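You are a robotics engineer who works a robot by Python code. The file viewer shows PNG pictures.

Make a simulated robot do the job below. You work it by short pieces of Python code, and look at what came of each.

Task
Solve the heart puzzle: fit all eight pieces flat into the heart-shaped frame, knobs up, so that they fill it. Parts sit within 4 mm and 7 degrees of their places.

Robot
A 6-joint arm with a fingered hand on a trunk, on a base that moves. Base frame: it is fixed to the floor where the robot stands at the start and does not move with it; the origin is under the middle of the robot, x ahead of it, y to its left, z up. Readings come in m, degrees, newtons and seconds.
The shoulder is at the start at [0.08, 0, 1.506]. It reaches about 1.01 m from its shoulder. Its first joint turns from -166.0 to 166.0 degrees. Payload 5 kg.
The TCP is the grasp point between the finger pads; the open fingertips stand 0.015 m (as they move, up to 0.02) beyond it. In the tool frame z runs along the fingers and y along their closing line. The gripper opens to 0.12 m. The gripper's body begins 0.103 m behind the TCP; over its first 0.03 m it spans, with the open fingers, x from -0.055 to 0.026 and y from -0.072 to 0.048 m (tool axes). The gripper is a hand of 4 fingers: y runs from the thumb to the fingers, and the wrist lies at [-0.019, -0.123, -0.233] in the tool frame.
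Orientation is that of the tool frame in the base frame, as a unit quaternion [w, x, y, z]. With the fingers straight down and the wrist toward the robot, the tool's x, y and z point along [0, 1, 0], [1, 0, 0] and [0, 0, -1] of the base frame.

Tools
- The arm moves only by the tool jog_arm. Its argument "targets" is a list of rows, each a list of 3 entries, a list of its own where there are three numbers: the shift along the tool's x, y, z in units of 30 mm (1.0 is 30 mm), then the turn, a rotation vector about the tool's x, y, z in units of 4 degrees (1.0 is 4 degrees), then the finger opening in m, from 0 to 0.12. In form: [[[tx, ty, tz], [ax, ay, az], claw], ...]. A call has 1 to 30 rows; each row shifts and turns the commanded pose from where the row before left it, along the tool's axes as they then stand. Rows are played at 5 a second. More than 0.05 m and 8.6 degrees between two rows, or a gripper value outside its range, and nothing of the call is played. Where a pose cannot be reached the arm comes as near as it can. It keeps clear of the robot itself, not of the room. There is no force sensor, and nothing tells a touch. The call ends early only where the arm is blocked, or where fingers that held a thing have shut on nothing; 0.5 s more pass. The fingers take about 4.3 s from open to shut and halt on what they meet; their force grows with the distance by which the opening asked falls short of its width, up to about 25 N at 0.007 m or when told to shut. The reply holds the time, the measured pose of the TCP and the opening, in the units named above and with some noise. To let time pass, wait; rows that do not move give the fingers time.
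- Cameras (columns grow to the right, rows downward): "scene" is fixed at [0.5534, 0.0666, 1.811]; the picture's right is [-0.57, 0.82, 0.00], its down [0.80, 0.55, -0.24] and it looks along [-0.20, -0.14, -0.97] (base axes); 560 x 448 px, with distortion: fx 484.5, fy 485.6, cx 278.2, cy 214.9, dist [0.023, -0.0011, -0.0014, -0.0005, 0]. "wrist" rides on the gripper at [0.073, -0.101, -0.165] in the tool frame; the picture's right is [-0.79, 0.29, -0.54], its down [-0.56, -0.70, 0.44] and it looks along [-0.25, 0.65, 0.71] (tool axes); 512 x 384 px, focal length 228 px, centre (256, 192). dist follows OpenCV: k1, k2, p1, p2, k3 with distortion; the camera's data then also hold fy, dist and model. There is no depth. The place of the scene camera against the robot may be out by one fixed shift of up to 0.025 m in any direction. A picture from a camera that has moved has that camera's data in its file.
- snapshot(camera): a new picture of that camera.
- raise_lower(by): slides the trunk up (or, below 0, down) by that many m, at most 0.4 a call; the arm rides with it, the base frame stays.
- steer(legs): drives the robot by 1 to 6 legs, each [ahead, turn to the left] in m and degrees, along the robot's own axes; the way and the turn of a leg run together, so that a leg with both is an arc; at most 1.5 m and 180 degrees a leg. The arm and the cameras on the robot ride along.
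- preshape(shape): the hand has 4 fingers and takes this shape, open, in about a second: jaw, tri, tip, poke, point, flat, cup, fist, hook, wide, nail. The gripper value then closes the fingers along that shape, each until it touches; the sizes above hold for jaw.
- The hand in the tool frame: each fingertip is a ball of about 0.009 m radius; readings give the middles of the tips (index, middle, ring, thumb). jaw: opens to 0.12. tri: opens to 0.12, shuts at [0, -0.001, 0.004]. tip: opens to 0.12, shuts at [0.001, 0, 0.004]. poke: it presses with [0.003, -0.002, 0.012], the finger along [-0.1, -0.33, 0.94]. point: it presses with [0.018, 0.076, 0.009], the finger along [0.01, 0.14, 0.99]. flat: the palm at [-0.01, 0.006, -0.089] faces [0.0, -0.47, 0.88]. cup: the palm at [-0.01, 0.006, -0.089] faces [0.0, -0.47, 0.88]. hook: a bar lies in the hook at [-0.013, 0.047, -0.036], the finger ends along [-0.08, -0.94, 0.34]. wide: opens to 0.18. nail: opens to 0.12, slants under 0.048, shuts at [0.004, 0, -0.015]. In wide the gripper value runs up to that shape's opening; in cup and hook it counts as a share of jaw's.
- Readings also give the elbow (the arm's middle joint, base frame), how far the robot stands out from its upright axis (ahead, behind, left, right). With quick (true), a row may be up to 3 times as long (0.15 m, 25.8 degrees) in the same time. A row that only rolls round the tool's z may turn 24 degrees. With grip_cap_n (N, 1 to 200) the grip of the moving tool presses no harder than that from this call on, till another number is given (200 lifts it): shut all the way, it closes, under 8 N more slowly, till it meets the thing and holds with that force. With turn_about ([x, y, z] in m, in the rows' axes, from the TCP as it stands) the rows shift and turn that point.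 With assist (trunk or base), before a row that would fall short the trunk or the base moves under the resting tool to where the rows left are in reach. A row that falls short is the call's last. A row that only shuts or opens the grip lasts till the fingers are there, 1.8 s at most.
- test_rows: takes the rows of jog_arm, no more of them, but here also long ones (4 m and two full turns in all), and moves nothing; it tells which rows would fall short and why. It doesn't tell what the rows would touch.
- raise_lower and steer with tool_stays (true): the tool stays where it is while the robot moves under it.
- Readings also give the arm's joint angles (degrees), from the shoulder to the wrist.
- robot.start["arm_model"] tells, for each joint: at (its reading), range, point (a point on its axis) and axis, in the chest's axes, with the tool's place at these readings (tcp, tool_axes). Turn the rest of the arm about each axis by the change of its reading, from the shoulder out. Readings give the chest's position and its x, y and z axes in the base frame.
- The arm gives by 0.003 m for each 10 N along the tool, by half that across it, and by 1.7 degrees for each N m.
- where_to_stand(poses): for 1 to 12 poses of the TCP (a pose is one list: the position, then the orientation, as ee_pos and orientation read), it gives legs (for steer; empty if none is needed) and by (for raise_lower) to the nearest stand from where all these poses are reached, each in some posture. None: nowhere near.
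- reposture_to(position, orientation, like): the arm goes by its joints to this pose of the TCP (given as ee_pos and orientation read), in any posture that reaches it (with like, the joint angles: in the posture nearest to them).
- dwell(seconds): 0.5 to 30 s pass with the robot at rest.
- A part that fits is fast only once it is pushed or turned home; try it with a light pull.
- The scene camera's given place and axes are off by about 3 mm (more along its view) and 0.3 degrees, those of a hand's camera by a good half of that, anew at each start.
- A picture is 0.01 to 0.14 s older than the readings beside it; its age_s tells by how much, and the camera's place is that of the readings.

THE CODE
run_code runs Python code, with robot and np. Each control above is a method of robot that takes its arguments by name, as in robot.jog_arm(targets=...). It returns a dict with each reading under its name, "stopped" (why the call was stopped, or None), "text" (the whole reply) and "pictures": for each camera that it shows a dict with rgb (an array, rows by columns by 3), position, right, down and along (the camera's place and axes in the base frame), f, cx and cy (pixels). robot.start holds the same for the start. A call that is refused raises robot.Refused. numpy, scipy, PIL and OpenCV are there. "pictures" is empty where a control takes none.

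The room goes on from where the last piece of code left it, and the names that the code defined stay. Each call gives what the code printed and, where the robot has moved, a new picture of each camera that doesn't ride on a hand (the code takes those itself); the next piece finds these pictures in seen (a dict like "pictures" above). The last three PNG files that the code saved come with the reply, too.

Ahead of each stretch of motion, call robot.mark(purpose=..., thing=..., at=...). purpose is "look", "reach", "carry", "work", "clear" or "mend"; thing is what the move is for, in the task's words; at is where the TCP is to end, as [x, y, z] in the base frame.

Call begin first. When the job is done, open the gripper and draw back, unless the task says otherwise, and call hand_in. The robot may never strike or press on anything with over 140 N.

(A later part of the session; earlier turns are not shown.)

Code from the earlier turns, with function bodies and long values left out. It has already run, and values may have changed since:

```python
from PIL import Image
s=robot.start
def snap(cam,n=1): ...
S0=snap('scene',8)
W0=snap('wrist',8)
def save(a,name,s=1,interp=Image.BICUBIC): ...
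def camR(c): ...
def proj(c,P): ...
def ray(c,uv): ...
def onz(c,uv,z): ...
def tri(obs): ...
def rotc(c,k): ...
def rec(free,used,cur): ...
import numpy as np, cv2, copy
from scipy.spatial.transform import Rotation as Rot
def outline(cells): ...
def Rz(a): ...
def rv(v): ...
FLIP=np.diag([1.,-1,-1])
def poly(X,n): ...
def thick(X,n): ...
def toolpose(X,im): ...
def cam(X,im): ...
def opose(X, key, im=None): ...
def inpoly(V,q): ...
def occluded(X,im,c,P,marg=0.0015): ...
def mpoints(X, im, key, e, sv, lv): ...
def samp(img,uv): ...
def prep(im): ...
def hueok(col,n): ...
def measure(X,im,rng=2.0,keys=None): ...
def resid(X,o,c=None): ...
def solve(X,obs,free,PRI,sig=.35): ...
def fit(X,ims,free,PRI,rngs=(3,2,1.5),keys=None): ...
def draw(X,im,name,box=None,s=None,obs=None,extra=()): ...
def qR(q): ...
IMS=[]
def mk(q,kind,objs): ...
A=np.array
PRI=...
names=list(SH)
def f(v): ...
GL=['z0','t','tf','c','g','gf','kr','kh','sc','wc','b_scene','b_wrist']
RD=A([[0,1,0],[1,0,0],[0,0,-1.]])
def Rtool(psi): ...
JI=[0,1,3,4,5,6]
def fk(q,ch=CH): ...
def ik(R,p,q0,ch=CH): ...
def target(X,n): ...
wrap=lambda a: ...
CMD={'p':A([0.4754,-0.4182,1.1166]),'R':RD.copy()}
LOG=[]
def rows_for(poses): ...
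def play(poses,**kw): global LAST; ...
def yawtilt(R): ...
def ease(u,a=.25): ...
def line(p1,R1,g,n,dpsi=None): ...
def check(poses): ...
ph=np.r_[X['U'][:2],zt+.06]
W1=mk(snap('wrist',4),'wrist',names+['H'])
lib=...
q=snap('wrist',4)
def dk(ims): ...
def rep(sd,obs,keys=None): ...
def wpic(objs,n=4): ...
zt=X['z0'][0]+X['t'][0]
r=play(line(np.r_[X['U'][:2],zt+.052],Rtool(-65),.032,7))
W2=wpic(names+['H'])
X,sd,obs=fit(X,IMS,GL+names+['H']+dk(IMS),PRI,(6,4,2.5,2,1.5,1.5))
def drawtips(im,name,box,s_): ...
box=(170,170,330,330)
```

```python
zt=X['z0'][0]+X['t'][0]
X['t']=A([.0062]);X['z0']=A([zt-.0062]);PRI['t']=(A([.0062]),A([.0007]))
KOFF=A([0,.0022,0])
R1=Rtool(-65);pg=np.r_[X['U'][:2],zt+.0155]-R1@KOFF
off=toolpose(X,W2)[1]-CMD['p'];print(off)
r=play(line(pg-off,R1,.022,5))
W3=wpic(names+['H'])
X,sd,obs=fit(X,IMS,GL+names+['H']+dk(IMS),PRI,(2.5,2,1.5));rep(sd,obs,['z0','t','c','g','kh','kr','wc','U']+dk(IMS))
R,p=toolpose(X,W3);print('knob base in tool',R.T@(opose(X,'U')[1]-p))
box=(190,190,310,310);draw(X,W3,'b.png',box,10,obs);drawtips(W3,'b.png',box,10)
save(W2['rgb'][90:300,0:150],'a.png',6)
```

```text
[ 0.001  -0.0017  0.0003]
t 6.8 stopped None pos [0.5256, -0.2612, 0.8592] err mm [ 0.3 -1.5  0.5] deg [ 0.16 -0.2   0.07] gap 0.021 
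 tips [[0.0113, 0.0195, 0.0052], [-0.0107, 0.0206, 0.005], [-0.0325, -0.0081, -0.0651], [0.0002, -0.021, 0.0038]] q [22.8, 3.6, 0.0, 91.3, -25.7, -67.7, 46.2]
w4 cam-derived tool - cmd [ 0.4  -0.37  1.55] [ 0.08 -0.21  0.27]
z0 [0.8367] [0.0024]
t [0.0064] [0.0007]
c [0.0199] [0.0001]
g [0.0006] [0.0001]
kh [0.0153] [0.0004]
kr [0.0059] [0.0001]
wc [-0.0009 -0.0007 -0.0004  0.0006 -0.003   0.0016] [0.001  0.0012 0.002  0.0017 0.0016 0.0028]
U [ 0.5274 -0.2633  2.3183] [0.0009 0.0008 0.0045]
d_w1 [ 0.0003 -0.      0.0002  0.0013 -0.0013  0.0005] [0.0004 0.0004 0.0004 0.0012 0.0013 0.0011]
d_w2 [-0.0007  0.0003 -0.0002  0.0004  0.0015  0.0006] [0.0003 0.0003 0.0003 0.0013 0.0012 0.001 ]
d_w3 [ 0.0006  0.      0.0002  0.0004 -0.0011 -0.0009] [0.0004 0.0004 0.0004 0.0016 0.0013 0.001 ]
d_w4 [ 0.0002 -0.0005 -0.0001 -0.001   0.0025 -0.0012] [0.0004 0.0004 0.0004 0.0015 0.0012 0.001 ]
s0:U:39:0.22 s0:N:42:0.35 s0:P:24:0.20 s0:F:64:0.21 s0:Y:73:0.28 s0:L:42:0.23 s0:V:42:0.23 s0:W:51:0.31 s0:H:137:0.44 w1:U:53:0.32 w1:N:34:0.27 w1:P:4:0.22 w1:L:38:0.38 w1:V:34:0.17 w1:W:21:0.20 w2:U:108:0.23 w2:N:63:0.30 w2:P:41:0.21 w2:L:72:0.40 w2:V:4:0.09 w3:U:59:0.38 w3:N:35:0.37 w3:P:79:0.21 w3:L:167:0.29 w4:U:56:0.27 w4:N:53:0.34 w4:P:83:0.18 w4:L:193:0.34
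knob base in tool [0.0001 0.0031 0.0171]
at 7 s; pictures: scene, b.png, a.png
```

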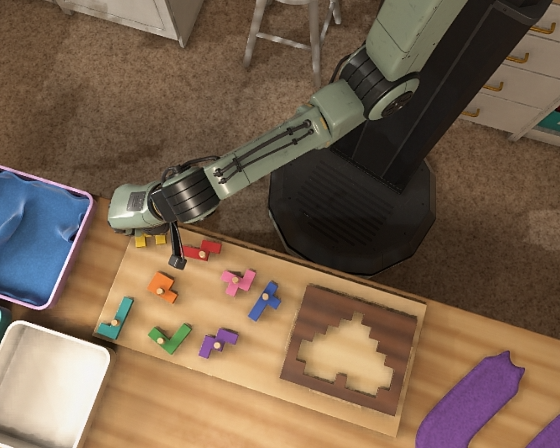

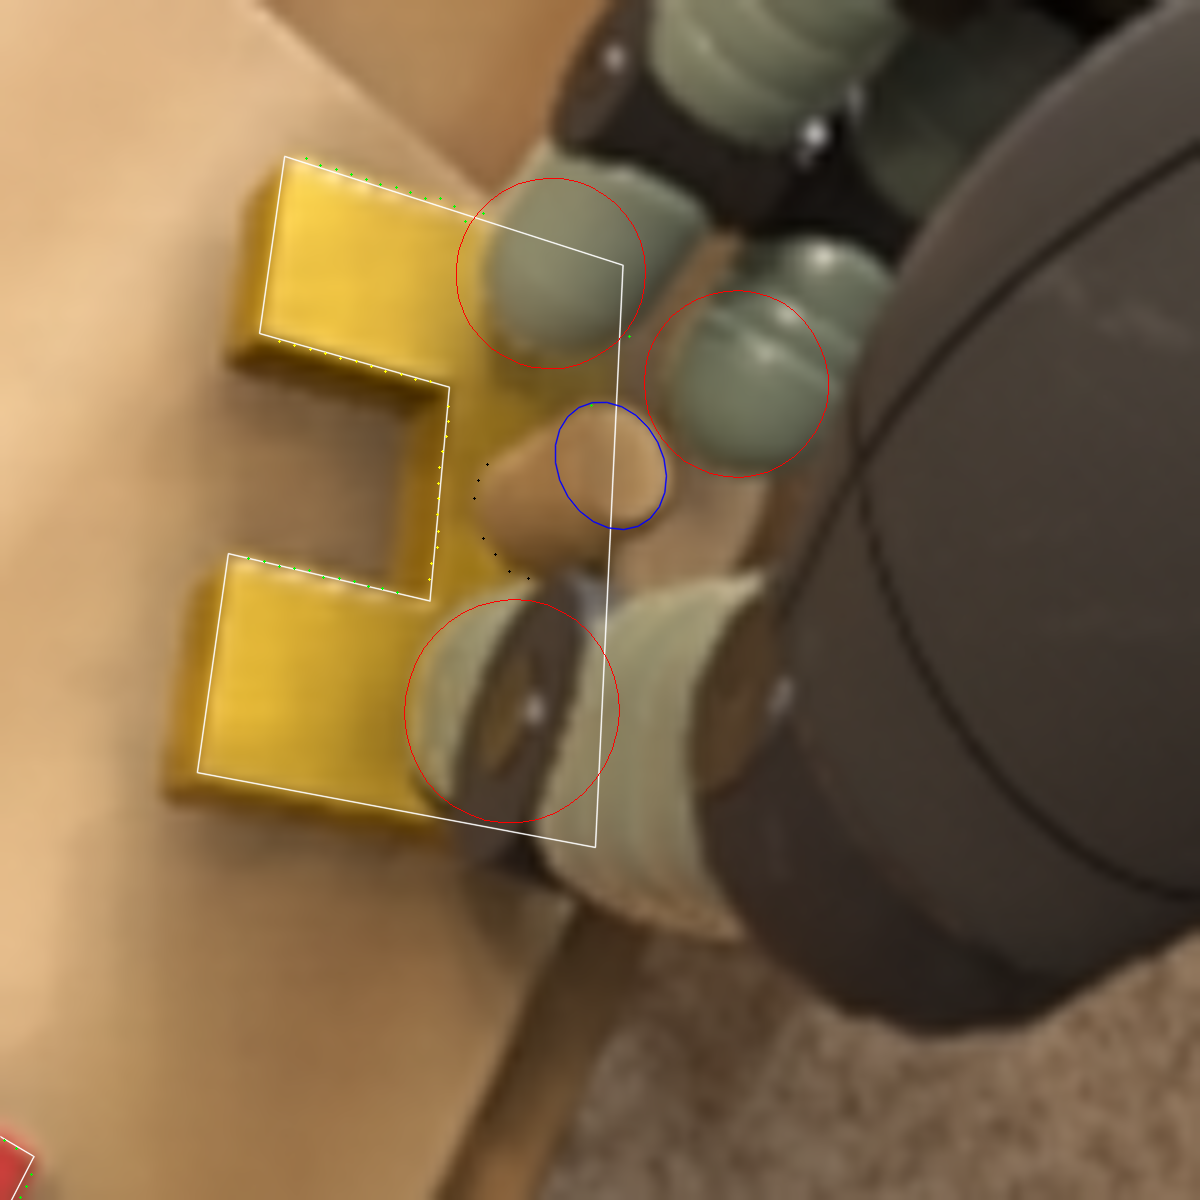

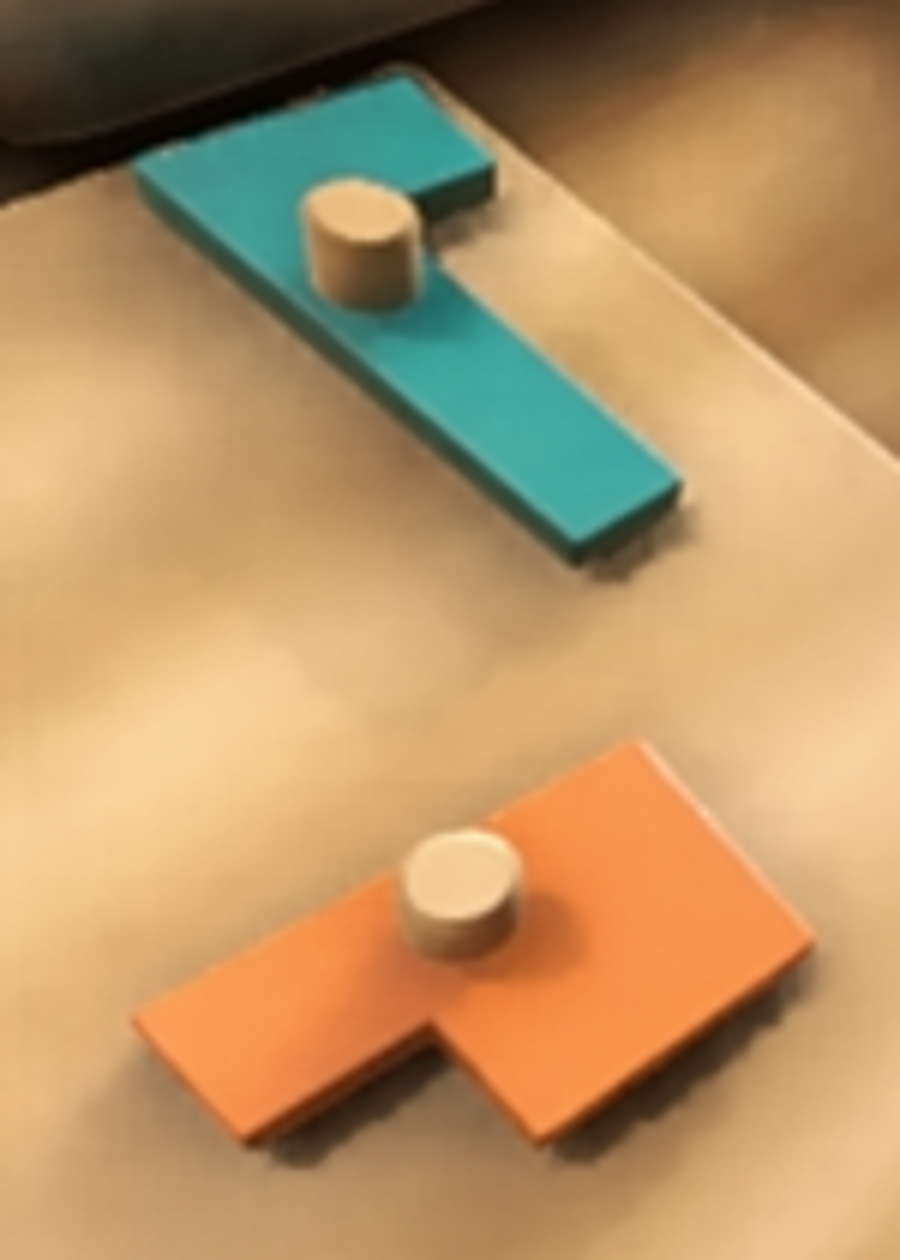

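```python
lib=lib.replace("c={k:im[k] for k in('f','cx','cy')};d=X['wc']","wi=X['wi'];c={'f':im['f']*(1+wi[0]),'cx':im['cx']+wi[1]*100,'cy':im['cy']+wi[2]*100,'dist':[wi[3],0,0,0,0]};d=X['wc']").replace("else('wc','d_'+cid)","else('wc','wi','d_'+cid)")
exec(lib)
X['wi']=np.zeros(4);PRI['wi']=(np.zeros(4),A([.004,.005,.005,.004]));GL.append('wi')
def setprior(q,sp=.0005,sr=.1):
    rd=q['rd'];e=np.r_[A(rd['ee_pos'])-q['pt'],Rot.from_matrix(qR(rd['orientation'])@q['Rt'].T).as_rotvec()]
    PRI['d_'+q['id']]=(e/2,np.r_[[sp]*3,[np.radians(sr)]*3])
for q in IMS[1:]: setprior(q)
X,sd,obs=fit(X,IMS,GL+names+['H']+dk(IMS),PRI,(2,1.5,1.5));rep(sd,obs,['z0','t','c','g','kh','kr','wc','wi','b_wrist','U'])
def devs(ims):
    for q in ims:
        if q['kind']!='wrist':continue
        R,p=toolpose(X,q);print(q['id'],'fit-cmd',((p-q['cmd']['p'])*1e3).round(2),np.degrees(Rot.from_matrix(R@q['cmd']['R'].T).as_rotvec()).round(2))
devs(IMS)
R,p=toolpose(X,W3);print('knob base in tool',R.T@(opose(X,'U')[1]-p))
```

```text
z0 [0.8367] [0.0023]
t [0.0064] [0.0007]
c [0.0198] [0.0001]
g [0.0006] [0.0001]
kh [0.0152] [0.0004]
kr [0.006] [0.0001]
wc [-0.001  -0.0016 -0.0005  0.0014 -0.0029  0.0015] [0.0011 0.0013 0.002  0.0022 0.002  0.0028]
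wi [0.0028 0.0027 0.0051 0.0001] [0.0034 0.0043 0.0039 0.0018]
b_wrist [ 0.119  -0.0089  0.     -0.0097  0.0081  0.      0.      0.    ] [0.0735 0.0843 0.1    0.0937 0.0889 0.1    0.1    0.1   ]
U [ 0.5271 -0.2625  2.3188] [0.001  0.0009 0.0046]
s0:U:39:0.23 s0:N:42:0.35 s0:P:23:0.20 s0:F:64:0.21 s0:Y:73:0.28 s0:L:42:0.23 s0:V:42:0.22 s0:W:51:0.31 s0:H:136:0.42 w1:U:53:0.32 w1:N:35:0.26 w1:P:4:0.24 w1:L:37:0.35 w1:V:34:0.16 w1:W:21:0.20 w2:U:110:0.21 w2:N:64:0.27 w2:P:41:0.21 w2:L:72:0.40 w2:V:3:0.05 w3:U:57:0.37 w3:N:38:0.31 w3:P:79:0.22 w3:L:167:0.29 w4:U:56:0.26 w4:N:54:0.29 w4:P:82:0.17 w4:L:192:0.34
w1 fit-cmd [0.36 0.15 0.09] [0.01 0.03 0.05]
w2 fit-cmd [0.24 0.07 0.02] [0.18 0.06 0.14]
w3 fit-cmd [ 0.22 -1.25  0.27] [ 0.01 -0.17  0.01]
w4 fit-cmd [ 0.18 -0.77  1.21] [ 0.07 -0.11  0.15]
knob base in tool [0.0005 0.0025 0.0169]
at 7 s; pictures: none, as the robot has not moved
```

```python
p1=CMD['p']+[0,0,-.0015];R1=CMD['R']
r=play([(p1,R1,.022),(p1,R1,0.),(p1,R1,0.)],grip_cap_n=6)
others=lambda n:[k for k in names if k!=n]
def inhand(n,key,im,src=None):
    R,p=toolpose(X,im);Ro,po=opose(X,src or n,im);M=FLIP@R.T@Ro
    X[key]=np.r_[R.T@(po-p),0,0,np.arctan2(M[1,0],M[0,0])]
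W4=wpic(others('U')+['H','Uh0']);inhand('U','Uh0',W4);print(X['Uh0'])
PRI['Uh0']=(X['Uh0'].copy(),A([.003,.003,.001,.03,.03,.1]))
X,sd,obs=fit(X,[W4],['Uh0']+dk([W4]),PRI,(4,2.5,2,1.5));rep(sd,obs)
draw(X,W4,'b.png',box,10,obs);drawtips(W4,'b.png',box,10)
```

```text
t 8.7 stopped None pos [0.5251, -0.2606, 0.8582] err mm [-0.2 -0.9  1. ] deg [ 0.16 -0.2   0.07] gap 0.0004 
 tips [[0.0112, 0.0076, 0.0042], [-0.0115, 0.0082, 0.005], [-0.0328, -0.008, -0.0727], [-0.0008, -0.0126, 0.0041]] q [22.8, 3.7, 0.0, 90.9, -25.8, -67.4, 46.3]
w5 cam-derived tool - cmd [-0.21  0.14  0.91] [ 0.03 -0.08  0.11]
[0.0005 0.0035 0.0151 0.     0.     1.8805]
Uh0 [-0.      0.0016  0.0153 -0.0032  0.0132  1.8837] [0.0004 0.0006 0.0009 0.0147 0.0214 0.0141]
d_w5 [ 0.0007 -0.0014  0.0003 -0.0013  0.0003  0.0002] [0.0001 0.0001 0.0002 0.0015 0.0009 0.0004]
w5:N:46:0.24 w5:P:82:0.16 w5:L:193:0.30 w5:Uh0:49:0.40
at 9 s; pictures: scene, b.png
```

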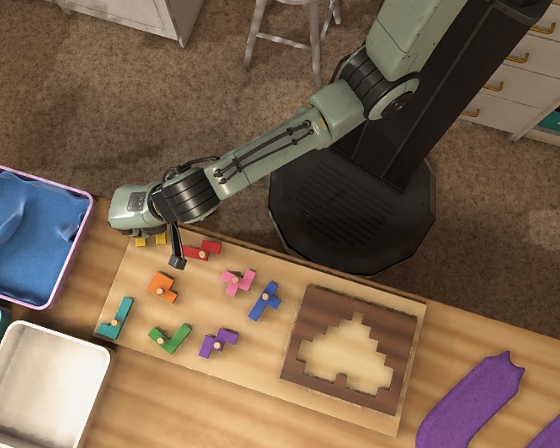

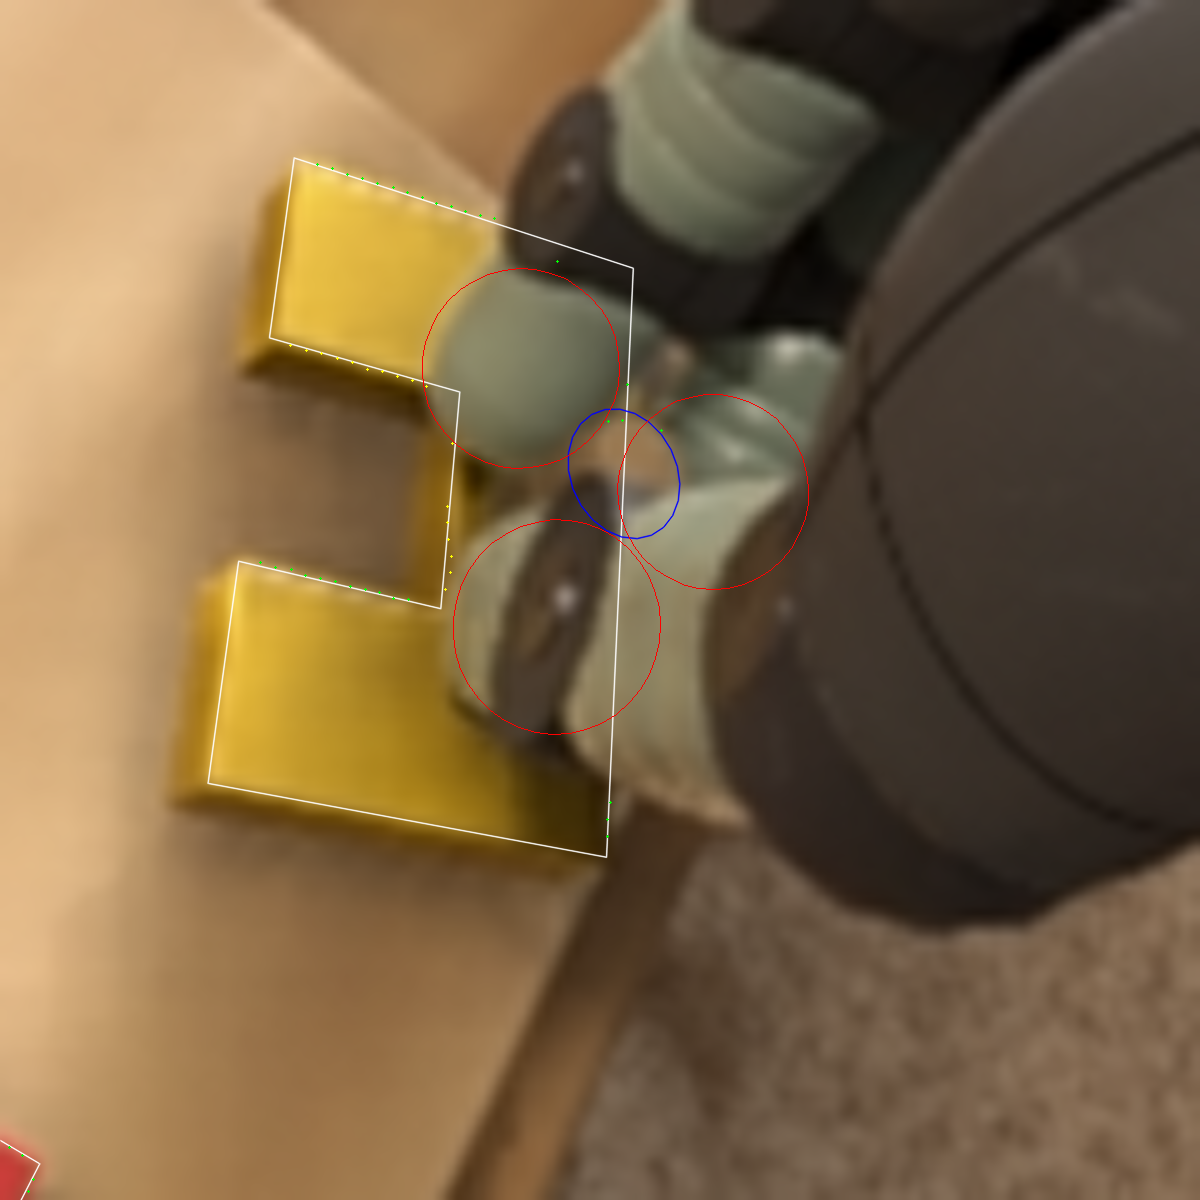

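```python
pm=A([(668,0),(650,40),(600,90),(545,120),(510,190),(503,255),(470,275),(440,330),(435,390),(460,440),(490,470),(480,520),(455,560),(440,640),(450,700),(500,745),(560,770),(600,790),(740,825),(800,890),(900,930),(1050,930),(1200,850)])/10+190
pm=np.r_[pm,[(364,250),(385,310),(430,360),(470,384),(512,384),(512,165),(400,148),(340,124),(315,130),(265,165)]]
m=np.zeros((384,512),np.uint8);cv2.fillPoly(m,[np.round(pm-.5).astype(np.int32)],1);MASKC=cv2.dilate(m,cv2.getStructuringElement(cv2.MORPH_ELLIPSE,(5,5)))>0
def tipmask(im):
    m=np.zeros((384,512),np.uint8);c=cam(X,im);R,p=toolpose(X,im);u=proj(c,im['tips'][[0,1,3]]@R.T+p);I=lambda v:tuple(int(x) for x in v)
    cv2.line(m,I(u[0]),(275,170),1,24);cv2.line(m,I(u[1]),(295,190),1,24);cv2.line(m,I(u[2]),I(u[2]+[25,3]),1,28);cv2.line(m,I(u[2]+[8,2]),I(u[2]+[25,3]),1,36)
    cv2.fillPoly(m,[A([(258,255),(258,285),(285,303),(364,255),(385,310),(430,360),(470,384),(512,384),(512,165),(400,145),(340,121),(312,128),(262,163)])],1);return m>0
W4['mask']=MASKC;setprior(W4)
for q in(W2,W3): q['mask']=tipmask(q)
def wpic(objs,n=4):
    q=mk(snap('wrist',n),'wrist',objs);q['tips']=A(LAST['fingertips']);q['cmd']=dict(CMD);q['rd']=LOG[-1][1];setprior(q);X['d_'+q['id']]=PRI['d_'+q['id']][0].copy()
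    q['mask']=MASKC if CMD['g']<.005 else tipmask(q)
    return q
zt=X['z0'][0]+X['t'][0];T=target(X,'U')
robot.mark(purpose='carry',thing='yellow puzzle piece',at=[float(T[0]),float(T[1]),float(zt+.015)])
r=play(line(CMD['p']+[0,0,.03],CMD['R'],0.,4))
W5=wpic(others('U')+['H','Uh1']);X['Uh1']=X['Uh0'].copy();PRI['Uh1']=(X['Uh0'].copy(),A([.001,.001,.001,.1,.1,.1]))
X,sd,obs=fit(X,[W5],['Uh1']+dk([W5]),PRI,(4,2.5,2,1.5));rep(sd,obs)
draw(X,W5,'b.png',box,10,obs)
```

```text
t 10.0 stopped None pos [0.5255, -0.2593, 0.8898] err mm [0.2 0.4 2.6] deg [ 0.16 -0.2   0.07] gap 0.0003 
 tips [[0.0112, 0.0076, 0.0042], [-0.0115, 0.0082, 0.005], [-0.0336, -0.0065, -0.0744], [-0.0008, -0.0126, 0.0041]] q [22.8, 3.6, 0.0, 96.1, -24.9, -72.1, 44.0]
Uh1 [ 0.      0.0015  0.0154 -0.0022 -0.0018  1.8827] [0.0005 0.0006 0.0009 0.0396 0.0677 0.0386]
d_w6 [ 0.0005 -0.0004 -0.0005 -0.001   0.0018 -0.0017] [0.0001 0.0001 0.0002 0.0016 0.0011 0.0005]
w6:N:51:0.32 w6:P:73:0.17 w6:L:177:0.30 w6:Uh1:36:0.11
at 10 s; pictures: scene, b.png
```

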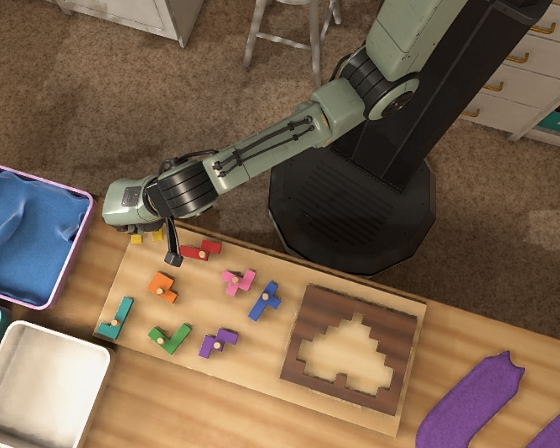

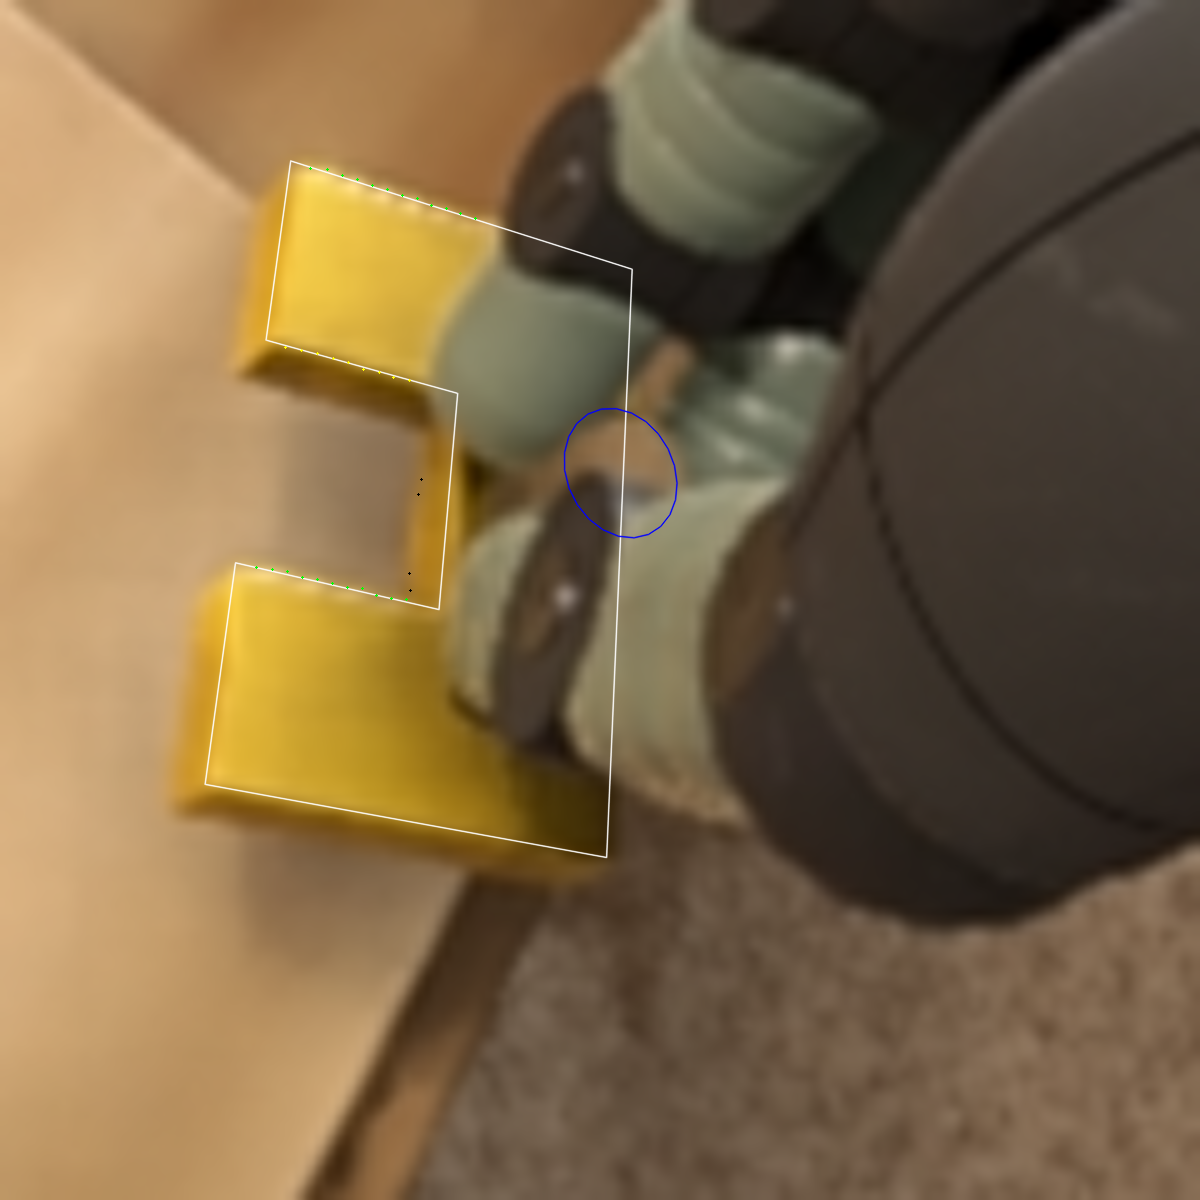

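```python
def tool_for(key,T,z,level=False):
    v=X[key];M=(rv([v[3],v[4],0]) if level else np.eye(3))@FLIP@Rz(v[5]);R=Rz(T[2])@M.T
    return np.r_[T[:2],z]-R@v[:3],R
def arc(p1,R1,g,n,dpsi=None,h=.02):
    P=line(p1,R1,g,n,dpsi);return [(p+[0,0,h*np.sin(np.pi*(i+1)/n)],R,g) for i,(p,R,g) in enumerate(P)]
p1,R1=tool_for('Uh1',T,zt+.03);print(p1,yawtilt(R1))
P=arc(p1,R1,0.,25,155);check(P);print(np.abs(A([r[1] for r in rows_for(P)])).max()*4)
r=play(P)
X['Uh2']=X['Uh1'].copy();PRI['Uh2']=(X['Uh1'].copy(),A([.001,.001,.0005,.02,.02,.1]))
W6=wpic(others('U')+['H','Uh2'])
draw(X,W6,'a.png',s=3)
```

```text
[0.5451 0.1387 0.8885] (np.float64(89.38264115825943), array([0., 0., 0.]))
every row is in reach
fingertips at the last pose, as now bent (base frame): [[0.534, 0.146, 0.884], [0.556, 0.147, 0.884], [0.578, 0.131, 0.963], [0.545, 0.125, 0.885]]
8.233740861773864
t 15.4 stopped None pos [0.5452, 0.138, 0.8885] err mm [ 0.1 -0.7  0. ] deg [-0.11  0.23 -0.07] gap 0.0 
 tips [[0.0115, 0.0067, 0.0047], [-0.0122, 0.0079, 0.005], [-0.033, -0.0066, -0.0763], [0.0003, -0.0122, 0.0049]] q [-1.8, 15.0, 0.0, 81.4, 37.0, -93.8, -84.1]
at 15 s; pictures: scene, a.png
```

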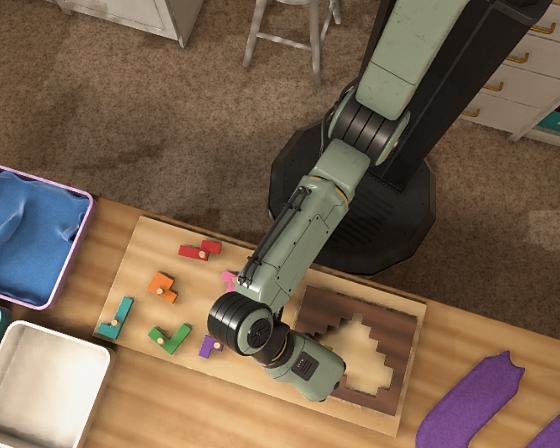

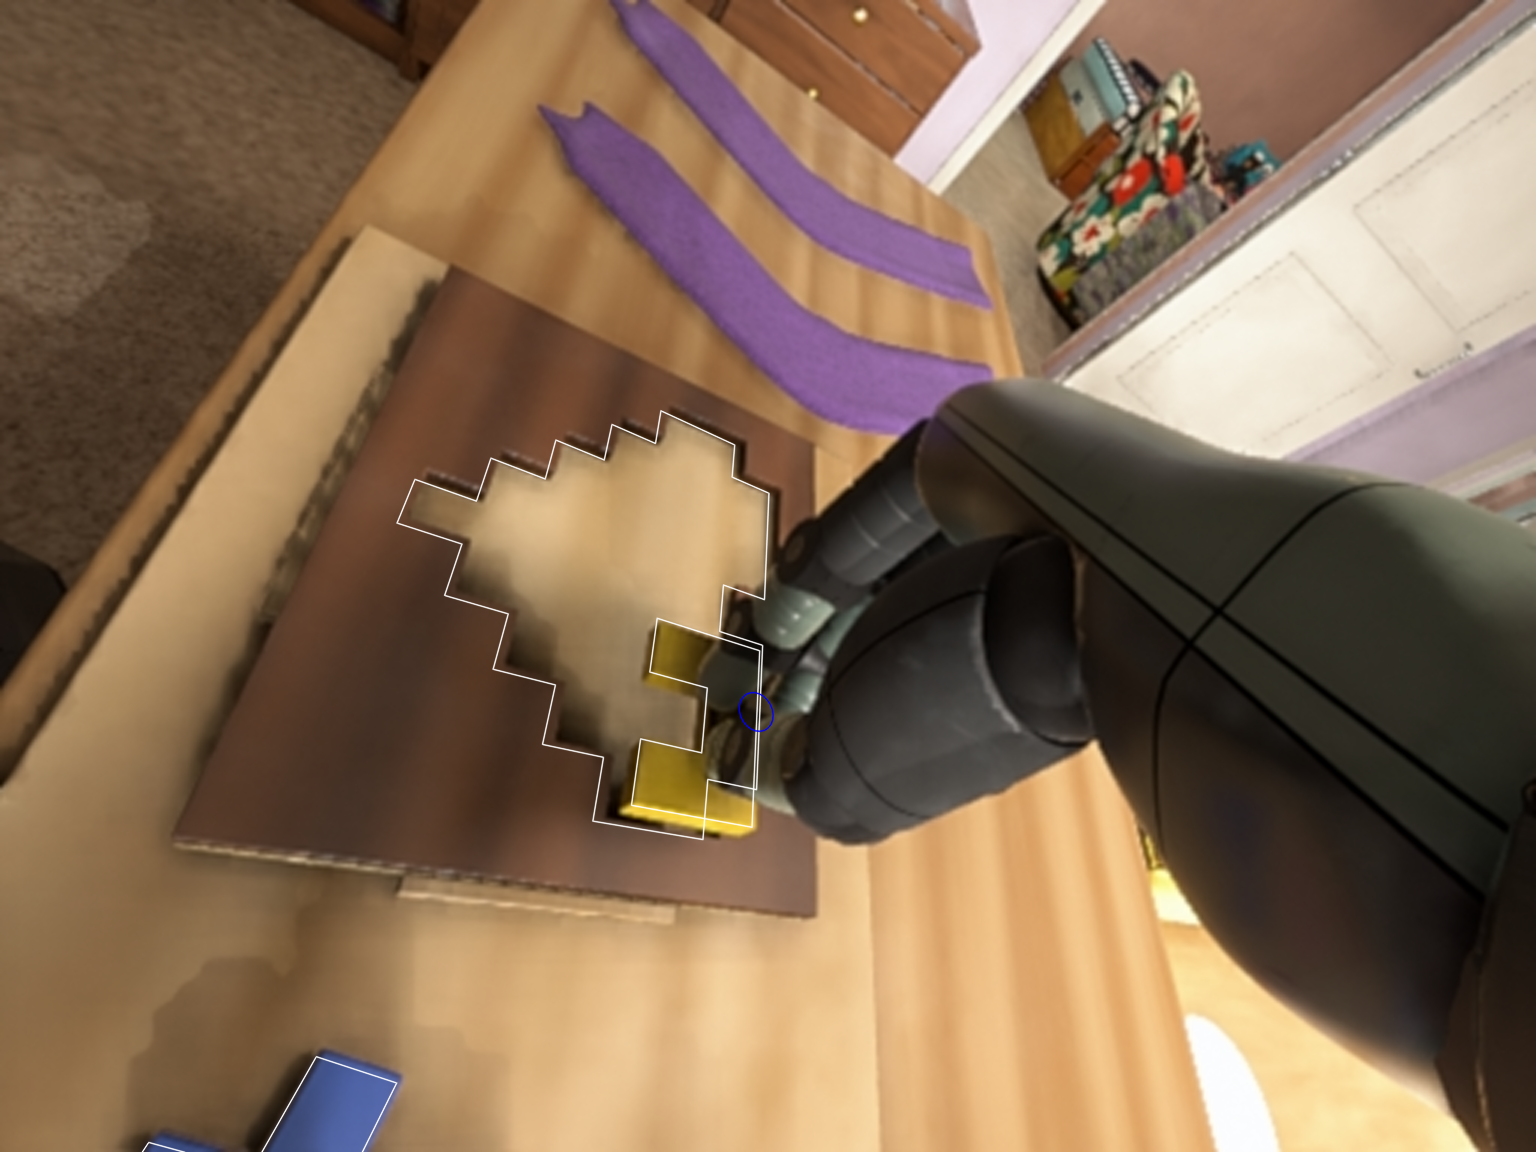

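```python
def gam(a,g=.6): return 255*(np.clip(a,0,255)/255)**g
W6['rgb']=snap('wrist',8)['rgb'];W6.pop('sp',None)
save(gam(W6['rgb'][125:295,120:280]),'a.png',8)
save(gam(W6['rgb'][260:330,50:280]),'b.png',6)
```

```text
at 15 s; pictures: a.png, b.png
```

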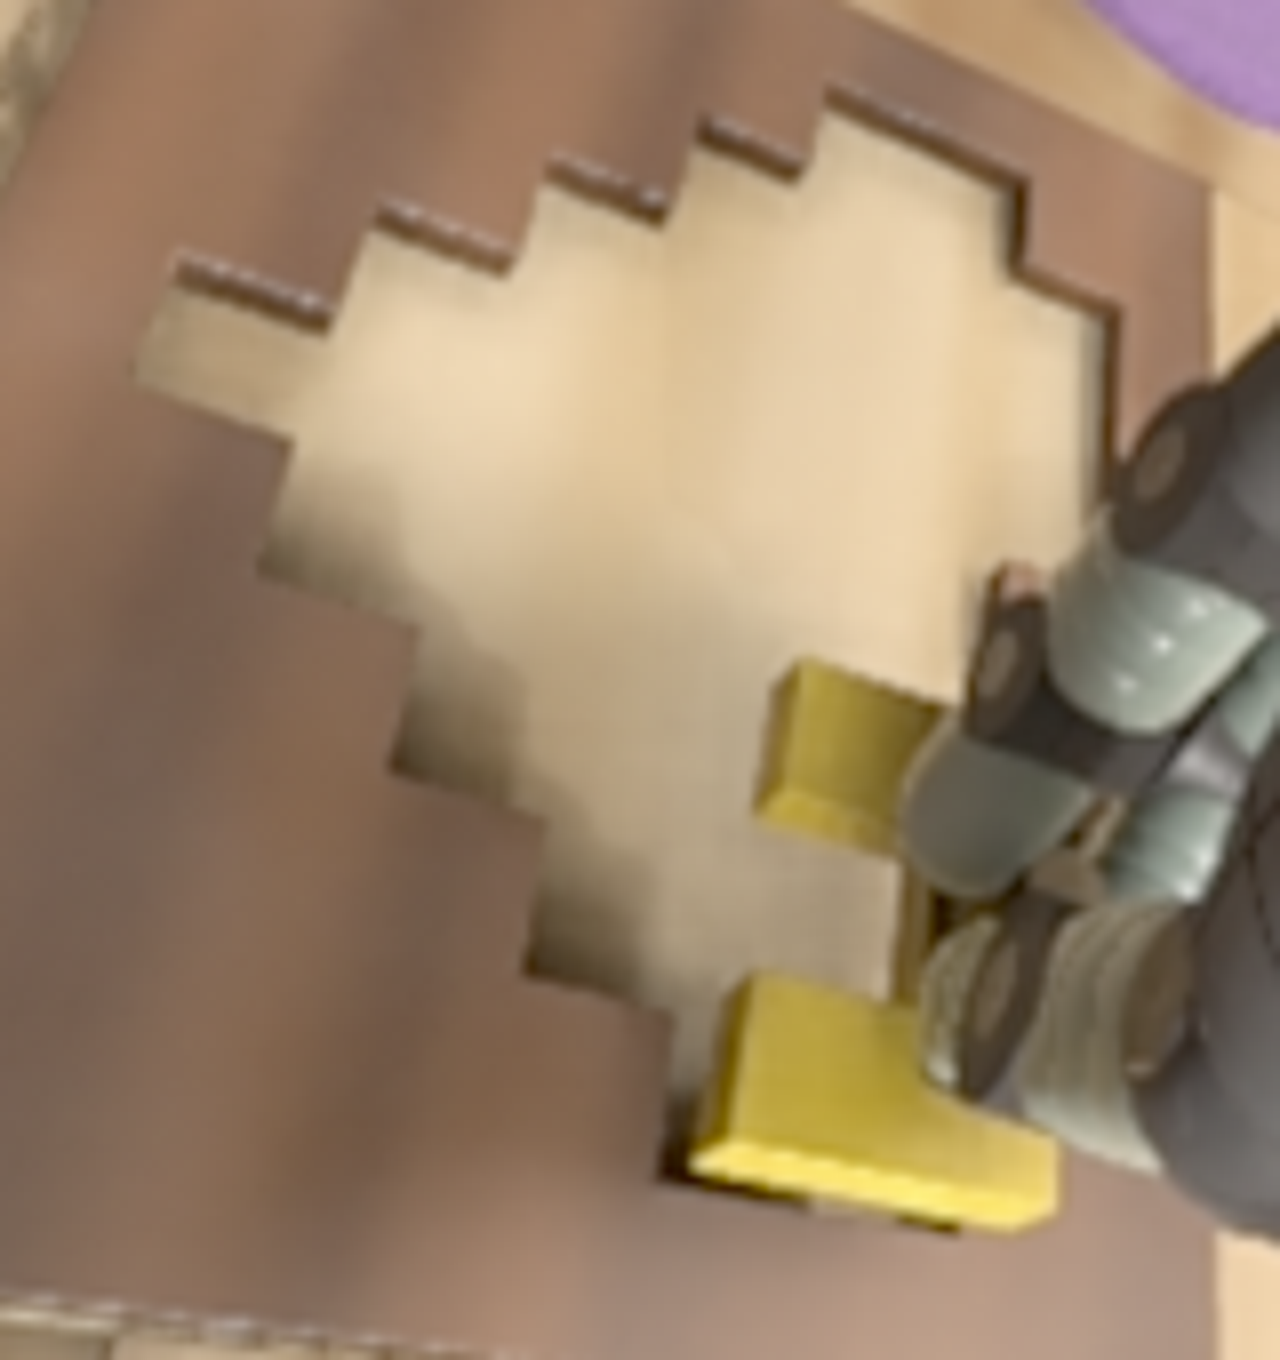

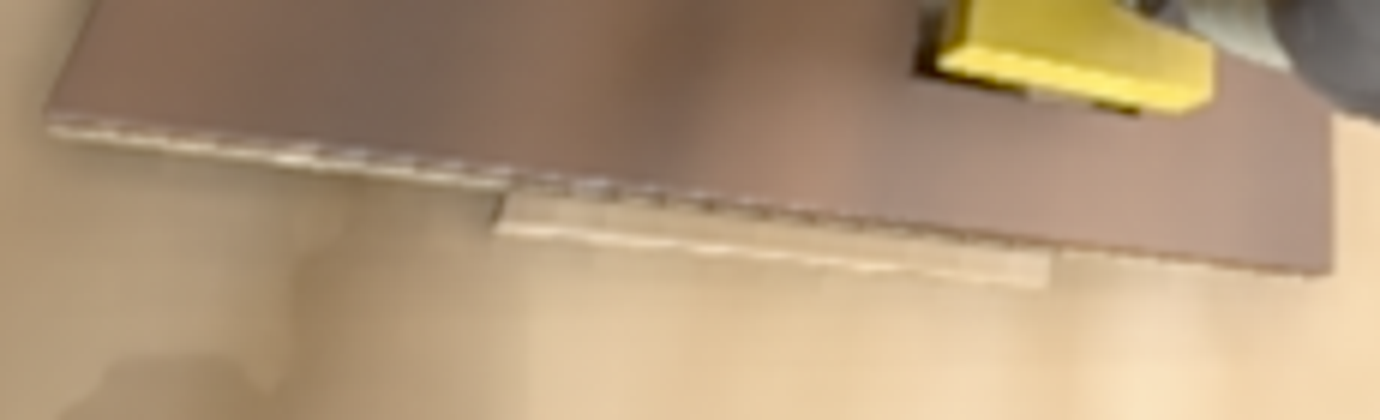

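```python
lib=lib.replace("def poly(X,n):\n","def poly(X,n):\n    if n=='O': return np.array([[-1,-1],[1,-1],[1,1],[-1,1.]])*X['ow']\n")
lib=lib.replace("return X['tf'][0] if n=='H' else X['t'][0]","return X['tf'][0] if n in'HO' else X['t'][0]")
lib=lib.replace("X['z0'][0]+thick(X,n)])","X['z0'][0]+thick(X,n)+(X['fb'][0] if n in'HO' or 'p' in key[1:] else 0)])")
lib=lib.replace("n=key[0];R,p=opose(X,key,im);q=(Q-p)@R","if key=='O': continue\n        n=key[0];R,p=opose(X,key,im);q=(Q-p)@R")
lib=lib.replace("'W':281,'H':14}","'W':281,'H':12,'O':12}").replace("if n=='H': return (dh<20)&(h[:,1]>.15)&(h[:,2]<.78)","if n in'HO': return (dh<16)&(h[:,1]>.1)&(h[:,2]<.78)")
lib=lib.replace("        if n!='H':\n            ac=","        if n not in'HO':\n            ac=").replace("if n!='H' and key not in extra","if n not in'HO' and key not in extra")
lib=lib.replace("if sw>2.8 else [])","if sw>2.0 and n!='O' else [])")
lib=lib.replace("if n=='H': ok&=np.select([Ty==0,Ty==1,Ty==2],[hi&(co.sum(1)>ci.sum(1)+30),hi&(co.sum(1)<ci.sum(1))","if n in'HO': ok&=np.select([Ty==0,Ty==1,Ty==2],[hi&(abs(co.sum(1)-ci.sum(1))>40),(co.sum(1)<ci.sum(1))")
lib=lib.replace("ci=samp(im['sp'],m-1.5*N);co=samp(im['sp'],m+1.5*N)","ci=samp(im['sp'],m-np.where(Ty==2,1.,1.5)[:,None]*N);co=samp(im['sp'],m+np.where(Ty==1,1.,1.5)[:,None]*N)")
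lib=lib.replace("[hi&~ho,hi&(co.sum(1)<ci.sum(1)),hi&~ho,ho&~hi]","[hi&~ho,hi&(ho|(co.sum(1)<ci.sum(1))),hi&~ho,ho&~hi]")
lib=lib.replace("('z0','t','tf',","('fb','ow','z0','t','tf',")
exec(lib)
X['fb']=A([.004]);X['tf']=A([.005]);X['gf']=A([.0005]);PRI['gf']=(A([.0005]),A([.001]));PRI['tf']=(A([.005]),A([.002]));GL+=['fb','ow']
X['ow']=A([.11,.09]);H=X['H'];X['O']=np.r_[H[:2]+Rz(H[2])[:2,:2]@[0,-.06],H[2]]
for q in IMS: q['objs'].append('O')
X,sd,obs=fit(X,[S0,W6],['fb','H'],PRI,(3,2,1.5),keys=['H']);rep(sd,obs)
X,sd,obs=fit(X,[S0,W6],['ow','O'],PRI,(6,4,3,2,1.5),keys=['O']);rep(sd,obs)
PRI['t']=(A([.0062]),A([.002]))
X,sd,obs=fit(X,IMS,GL+names+['H','O','Uh0','Uh1','Uh2']+dk(IMS),PRI,(2,1.5,1.2));rep(sd,obs);devs(IMS)
draw(X,W6,'a.png',(120,125,280,295),8,obs);draw(X,W6,'b.png',(50,70,280,384),4,obs);draw(X,S0,'c.png',(265,270,440,440),7,obs)
```

```text
fb [0.0027] [0.0002]
H [0.4342 0.1702 1.8714] [0.0001 0.0002 0.0015]
s0:H:119:0.42 w7:H:195:0.54
ow [0.1102 0.089 ] [0.0001 0.0001]
O [0.4919 0.1879 1.8686] [0.0001 0.0001 0.0007]
s0:O:255:0.52 w7:O:178:0.33
z0 [0.8359] [0.0016]
t [0.0086] [0.0007]
tf [0.0061] [0.0004]
c [0.02] [0.0001]
g [0.0006] [0.0001]
gf [-0.0001] [0.0001]
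kr [0.0061] [0.0002]
kh [0.015] [0.0006]
sc [-0.0036 -0.0039 -0.019   0.0018  0.0018 -0.    ] [0.0041 0.004  0.003  0.0042 0.0043 0.0021]
wc [-0.0007 -0.0019 -0.0005 -0.0011  0.0004 -0.0008] [0.0006 0.0007 0.001  0.002  0.0019 0.0022]
b_scene [ 0.0116  0.      0.     -0.0252 -0.0224 -0.0518  0.      0.    ] [0.0885 0.1    0.1    0.093  0.0933 0.0722 0.1    0.1   ]
b_wrist [ 0.0287 -0.0283  0.0182  0.0121 -0.0005 -0.0113  0.0806  0.0072] [0.0924 0.0987 0.0992 0.0958 0.0951 0.0931 0.0889 0.099 ]
wi [ 0.0009 -0.0005  0.002   0.0007] [0.0031 0.0042 0.004  0.0025]
fb [0.003] [0.0016]
ow [0.1102 0.0899] [0.0005 0.0004]
U [ 0.5275 -0.2615  2.3188] [0.0005 0.0007 0.3   ]
N [ 0.5061 -0.1445  1.954 ] [0.0005 0.0005 0.2999]
P [ 0.6087 -0.1673  1.6757] [0.0006 0.0005 0.3   ]
F [ 0.5103 -0.062   1.7576] [0.0009 0.0008 0.3   ]
Y [0.503  0.0029 1.6065] [0.0008 0.0011 0.3   ]
L [ 0.7024 -0.2006  1.8014] [0.0007 0.0007 0.2993]
V [ 0.6801 -0.1101  1.5118] [0.0011 0.0009 0.3   ]
W [ 0.6265 -0.0187  1.8428] [0.001  0.0008 0.3   ]
H [0.4342 0.1707 1.8713] [0.0007 0.001  0.0024]
O [0.4915 0.1887 1.8707] [0.0006 0.001  0.0022]
Uh0 [0.0005 0.0035 0.0151 0.     0.     1.8805] [0.003 0.003 0.001 0.03  0.03  0.1  ]
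Uh1 [ 0.      0.0014  0.0149 -0.0084 -0.0205  1.8701] [0.0005 0.0006 0.0009 0.0159 0.0234 0.0072]
Uh2 [-0.0005  0.0021  0.0155  0.0255 -0.0308  1.8553] [0.0005 0.0006 0.0005 0.0123 0.0132 0.0065]
d_w1 [ 0.0003  0.0002  0.     -0.0002 -0.0008 -0.0006] [0.0005 0.0005 0.0005 0.0015 0.0016 0.0016]
d_w2 [-0.0011  0.0008 -0.0004  0.0002  0.0002  0.0002] [0.0004 0.0004 0.0004 0.0016 0.0016 0.0014]
d_w3 [-0.0002  0.0005  0.0004  0.0009 -0.0019 -0.0011] [0.0003 0.0003 0.0004 0.0017 0.0016 0.0014]
d_w4 [-0.0003 -0.0001 -0.0005  0.0007  0.0002 -0.0013] [0.0003 0.0003 0.0004 0.0017 0.0016 0.0013]
d_w5 [ 0.0004 -0.0009  0.0002  0.0012 -0.0014 -0.0005] [0.0003 0.0003 0.0004 0.0017 0.0016 0.0014]
d_w6 [ 0.0001 -0.     -0.0002  0.0005  0.0002 -0.0017] [0.0003 0.0003 0.0004 0.0017 0.0016 0.0014]
d_w7 [-0.0003  0.0002  0.0003  0.0005 -0.     -0.0016] [0.0005 0.0005 0.0005 0.0015 0.0015 0.0016]
s0:U:13:0.27 s0:N:15:0.26 s0:P:11:0.30 s0:F:14:0.27 s0:Y:13:0.18 s0:L:9:0.20 s0:V:8:0.24 s0:W:7:0.23 s0:H:116:0.25 s0:O:257:0.24 w1:U:11:0.54 w1:N:7:0.47 w1:L:14:0.31 w1:V:7:0.06 w1:W:8:0.12 w2:U:17:0.42 w2:N:9:0.22 w2:L:17:0.29 w3:U:12:0.48 w3:N:6:0.15 w3:P:4:0.11 w3:L:17:0.38 w4:U:6:0.29 w4:N:8:0.22 w4:P:3:0.09 w4:L:18:0.37 w5:N:6:0.43 w5:P:3:0.09 w5:L:18:0.35 w6:N:11:0.31 w6:P:4:0.20 w6:L:17:0.32 w6:Uh1:96:0.23 w7:H:272:0.19 w7:Uh2:104:0.49 w7:O:182:0.19
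w1 fit-cmd [ 0.33  0.12 -0.01] [-0.09  0.03 -0.03]
w2 fit-cmd [0.26 0.32 0.11] [0.19 0.03 0.18]
w3 fit-cmd [ 0.01 -0.94  0.51] [ 0.02 -0.18  0.05]
w4 fit-cmd [ 0.13 -0.5   1.09] [ 0.12 -0.2   0.2 ]
w5 fit-cmd [ 0.16 -0.76  1.1 ] [ 0.1  -0.16  0.08]
w6 fit-cmd [-0.26 -0.45  2.29] [ 0.09 -0.14  0.12]
w7 fit-cmd [ 0.64 -0.88 -0.22] [-0.13  0.26  0.09]
at 15 s; pictures: a.png, b.png, c.png
```

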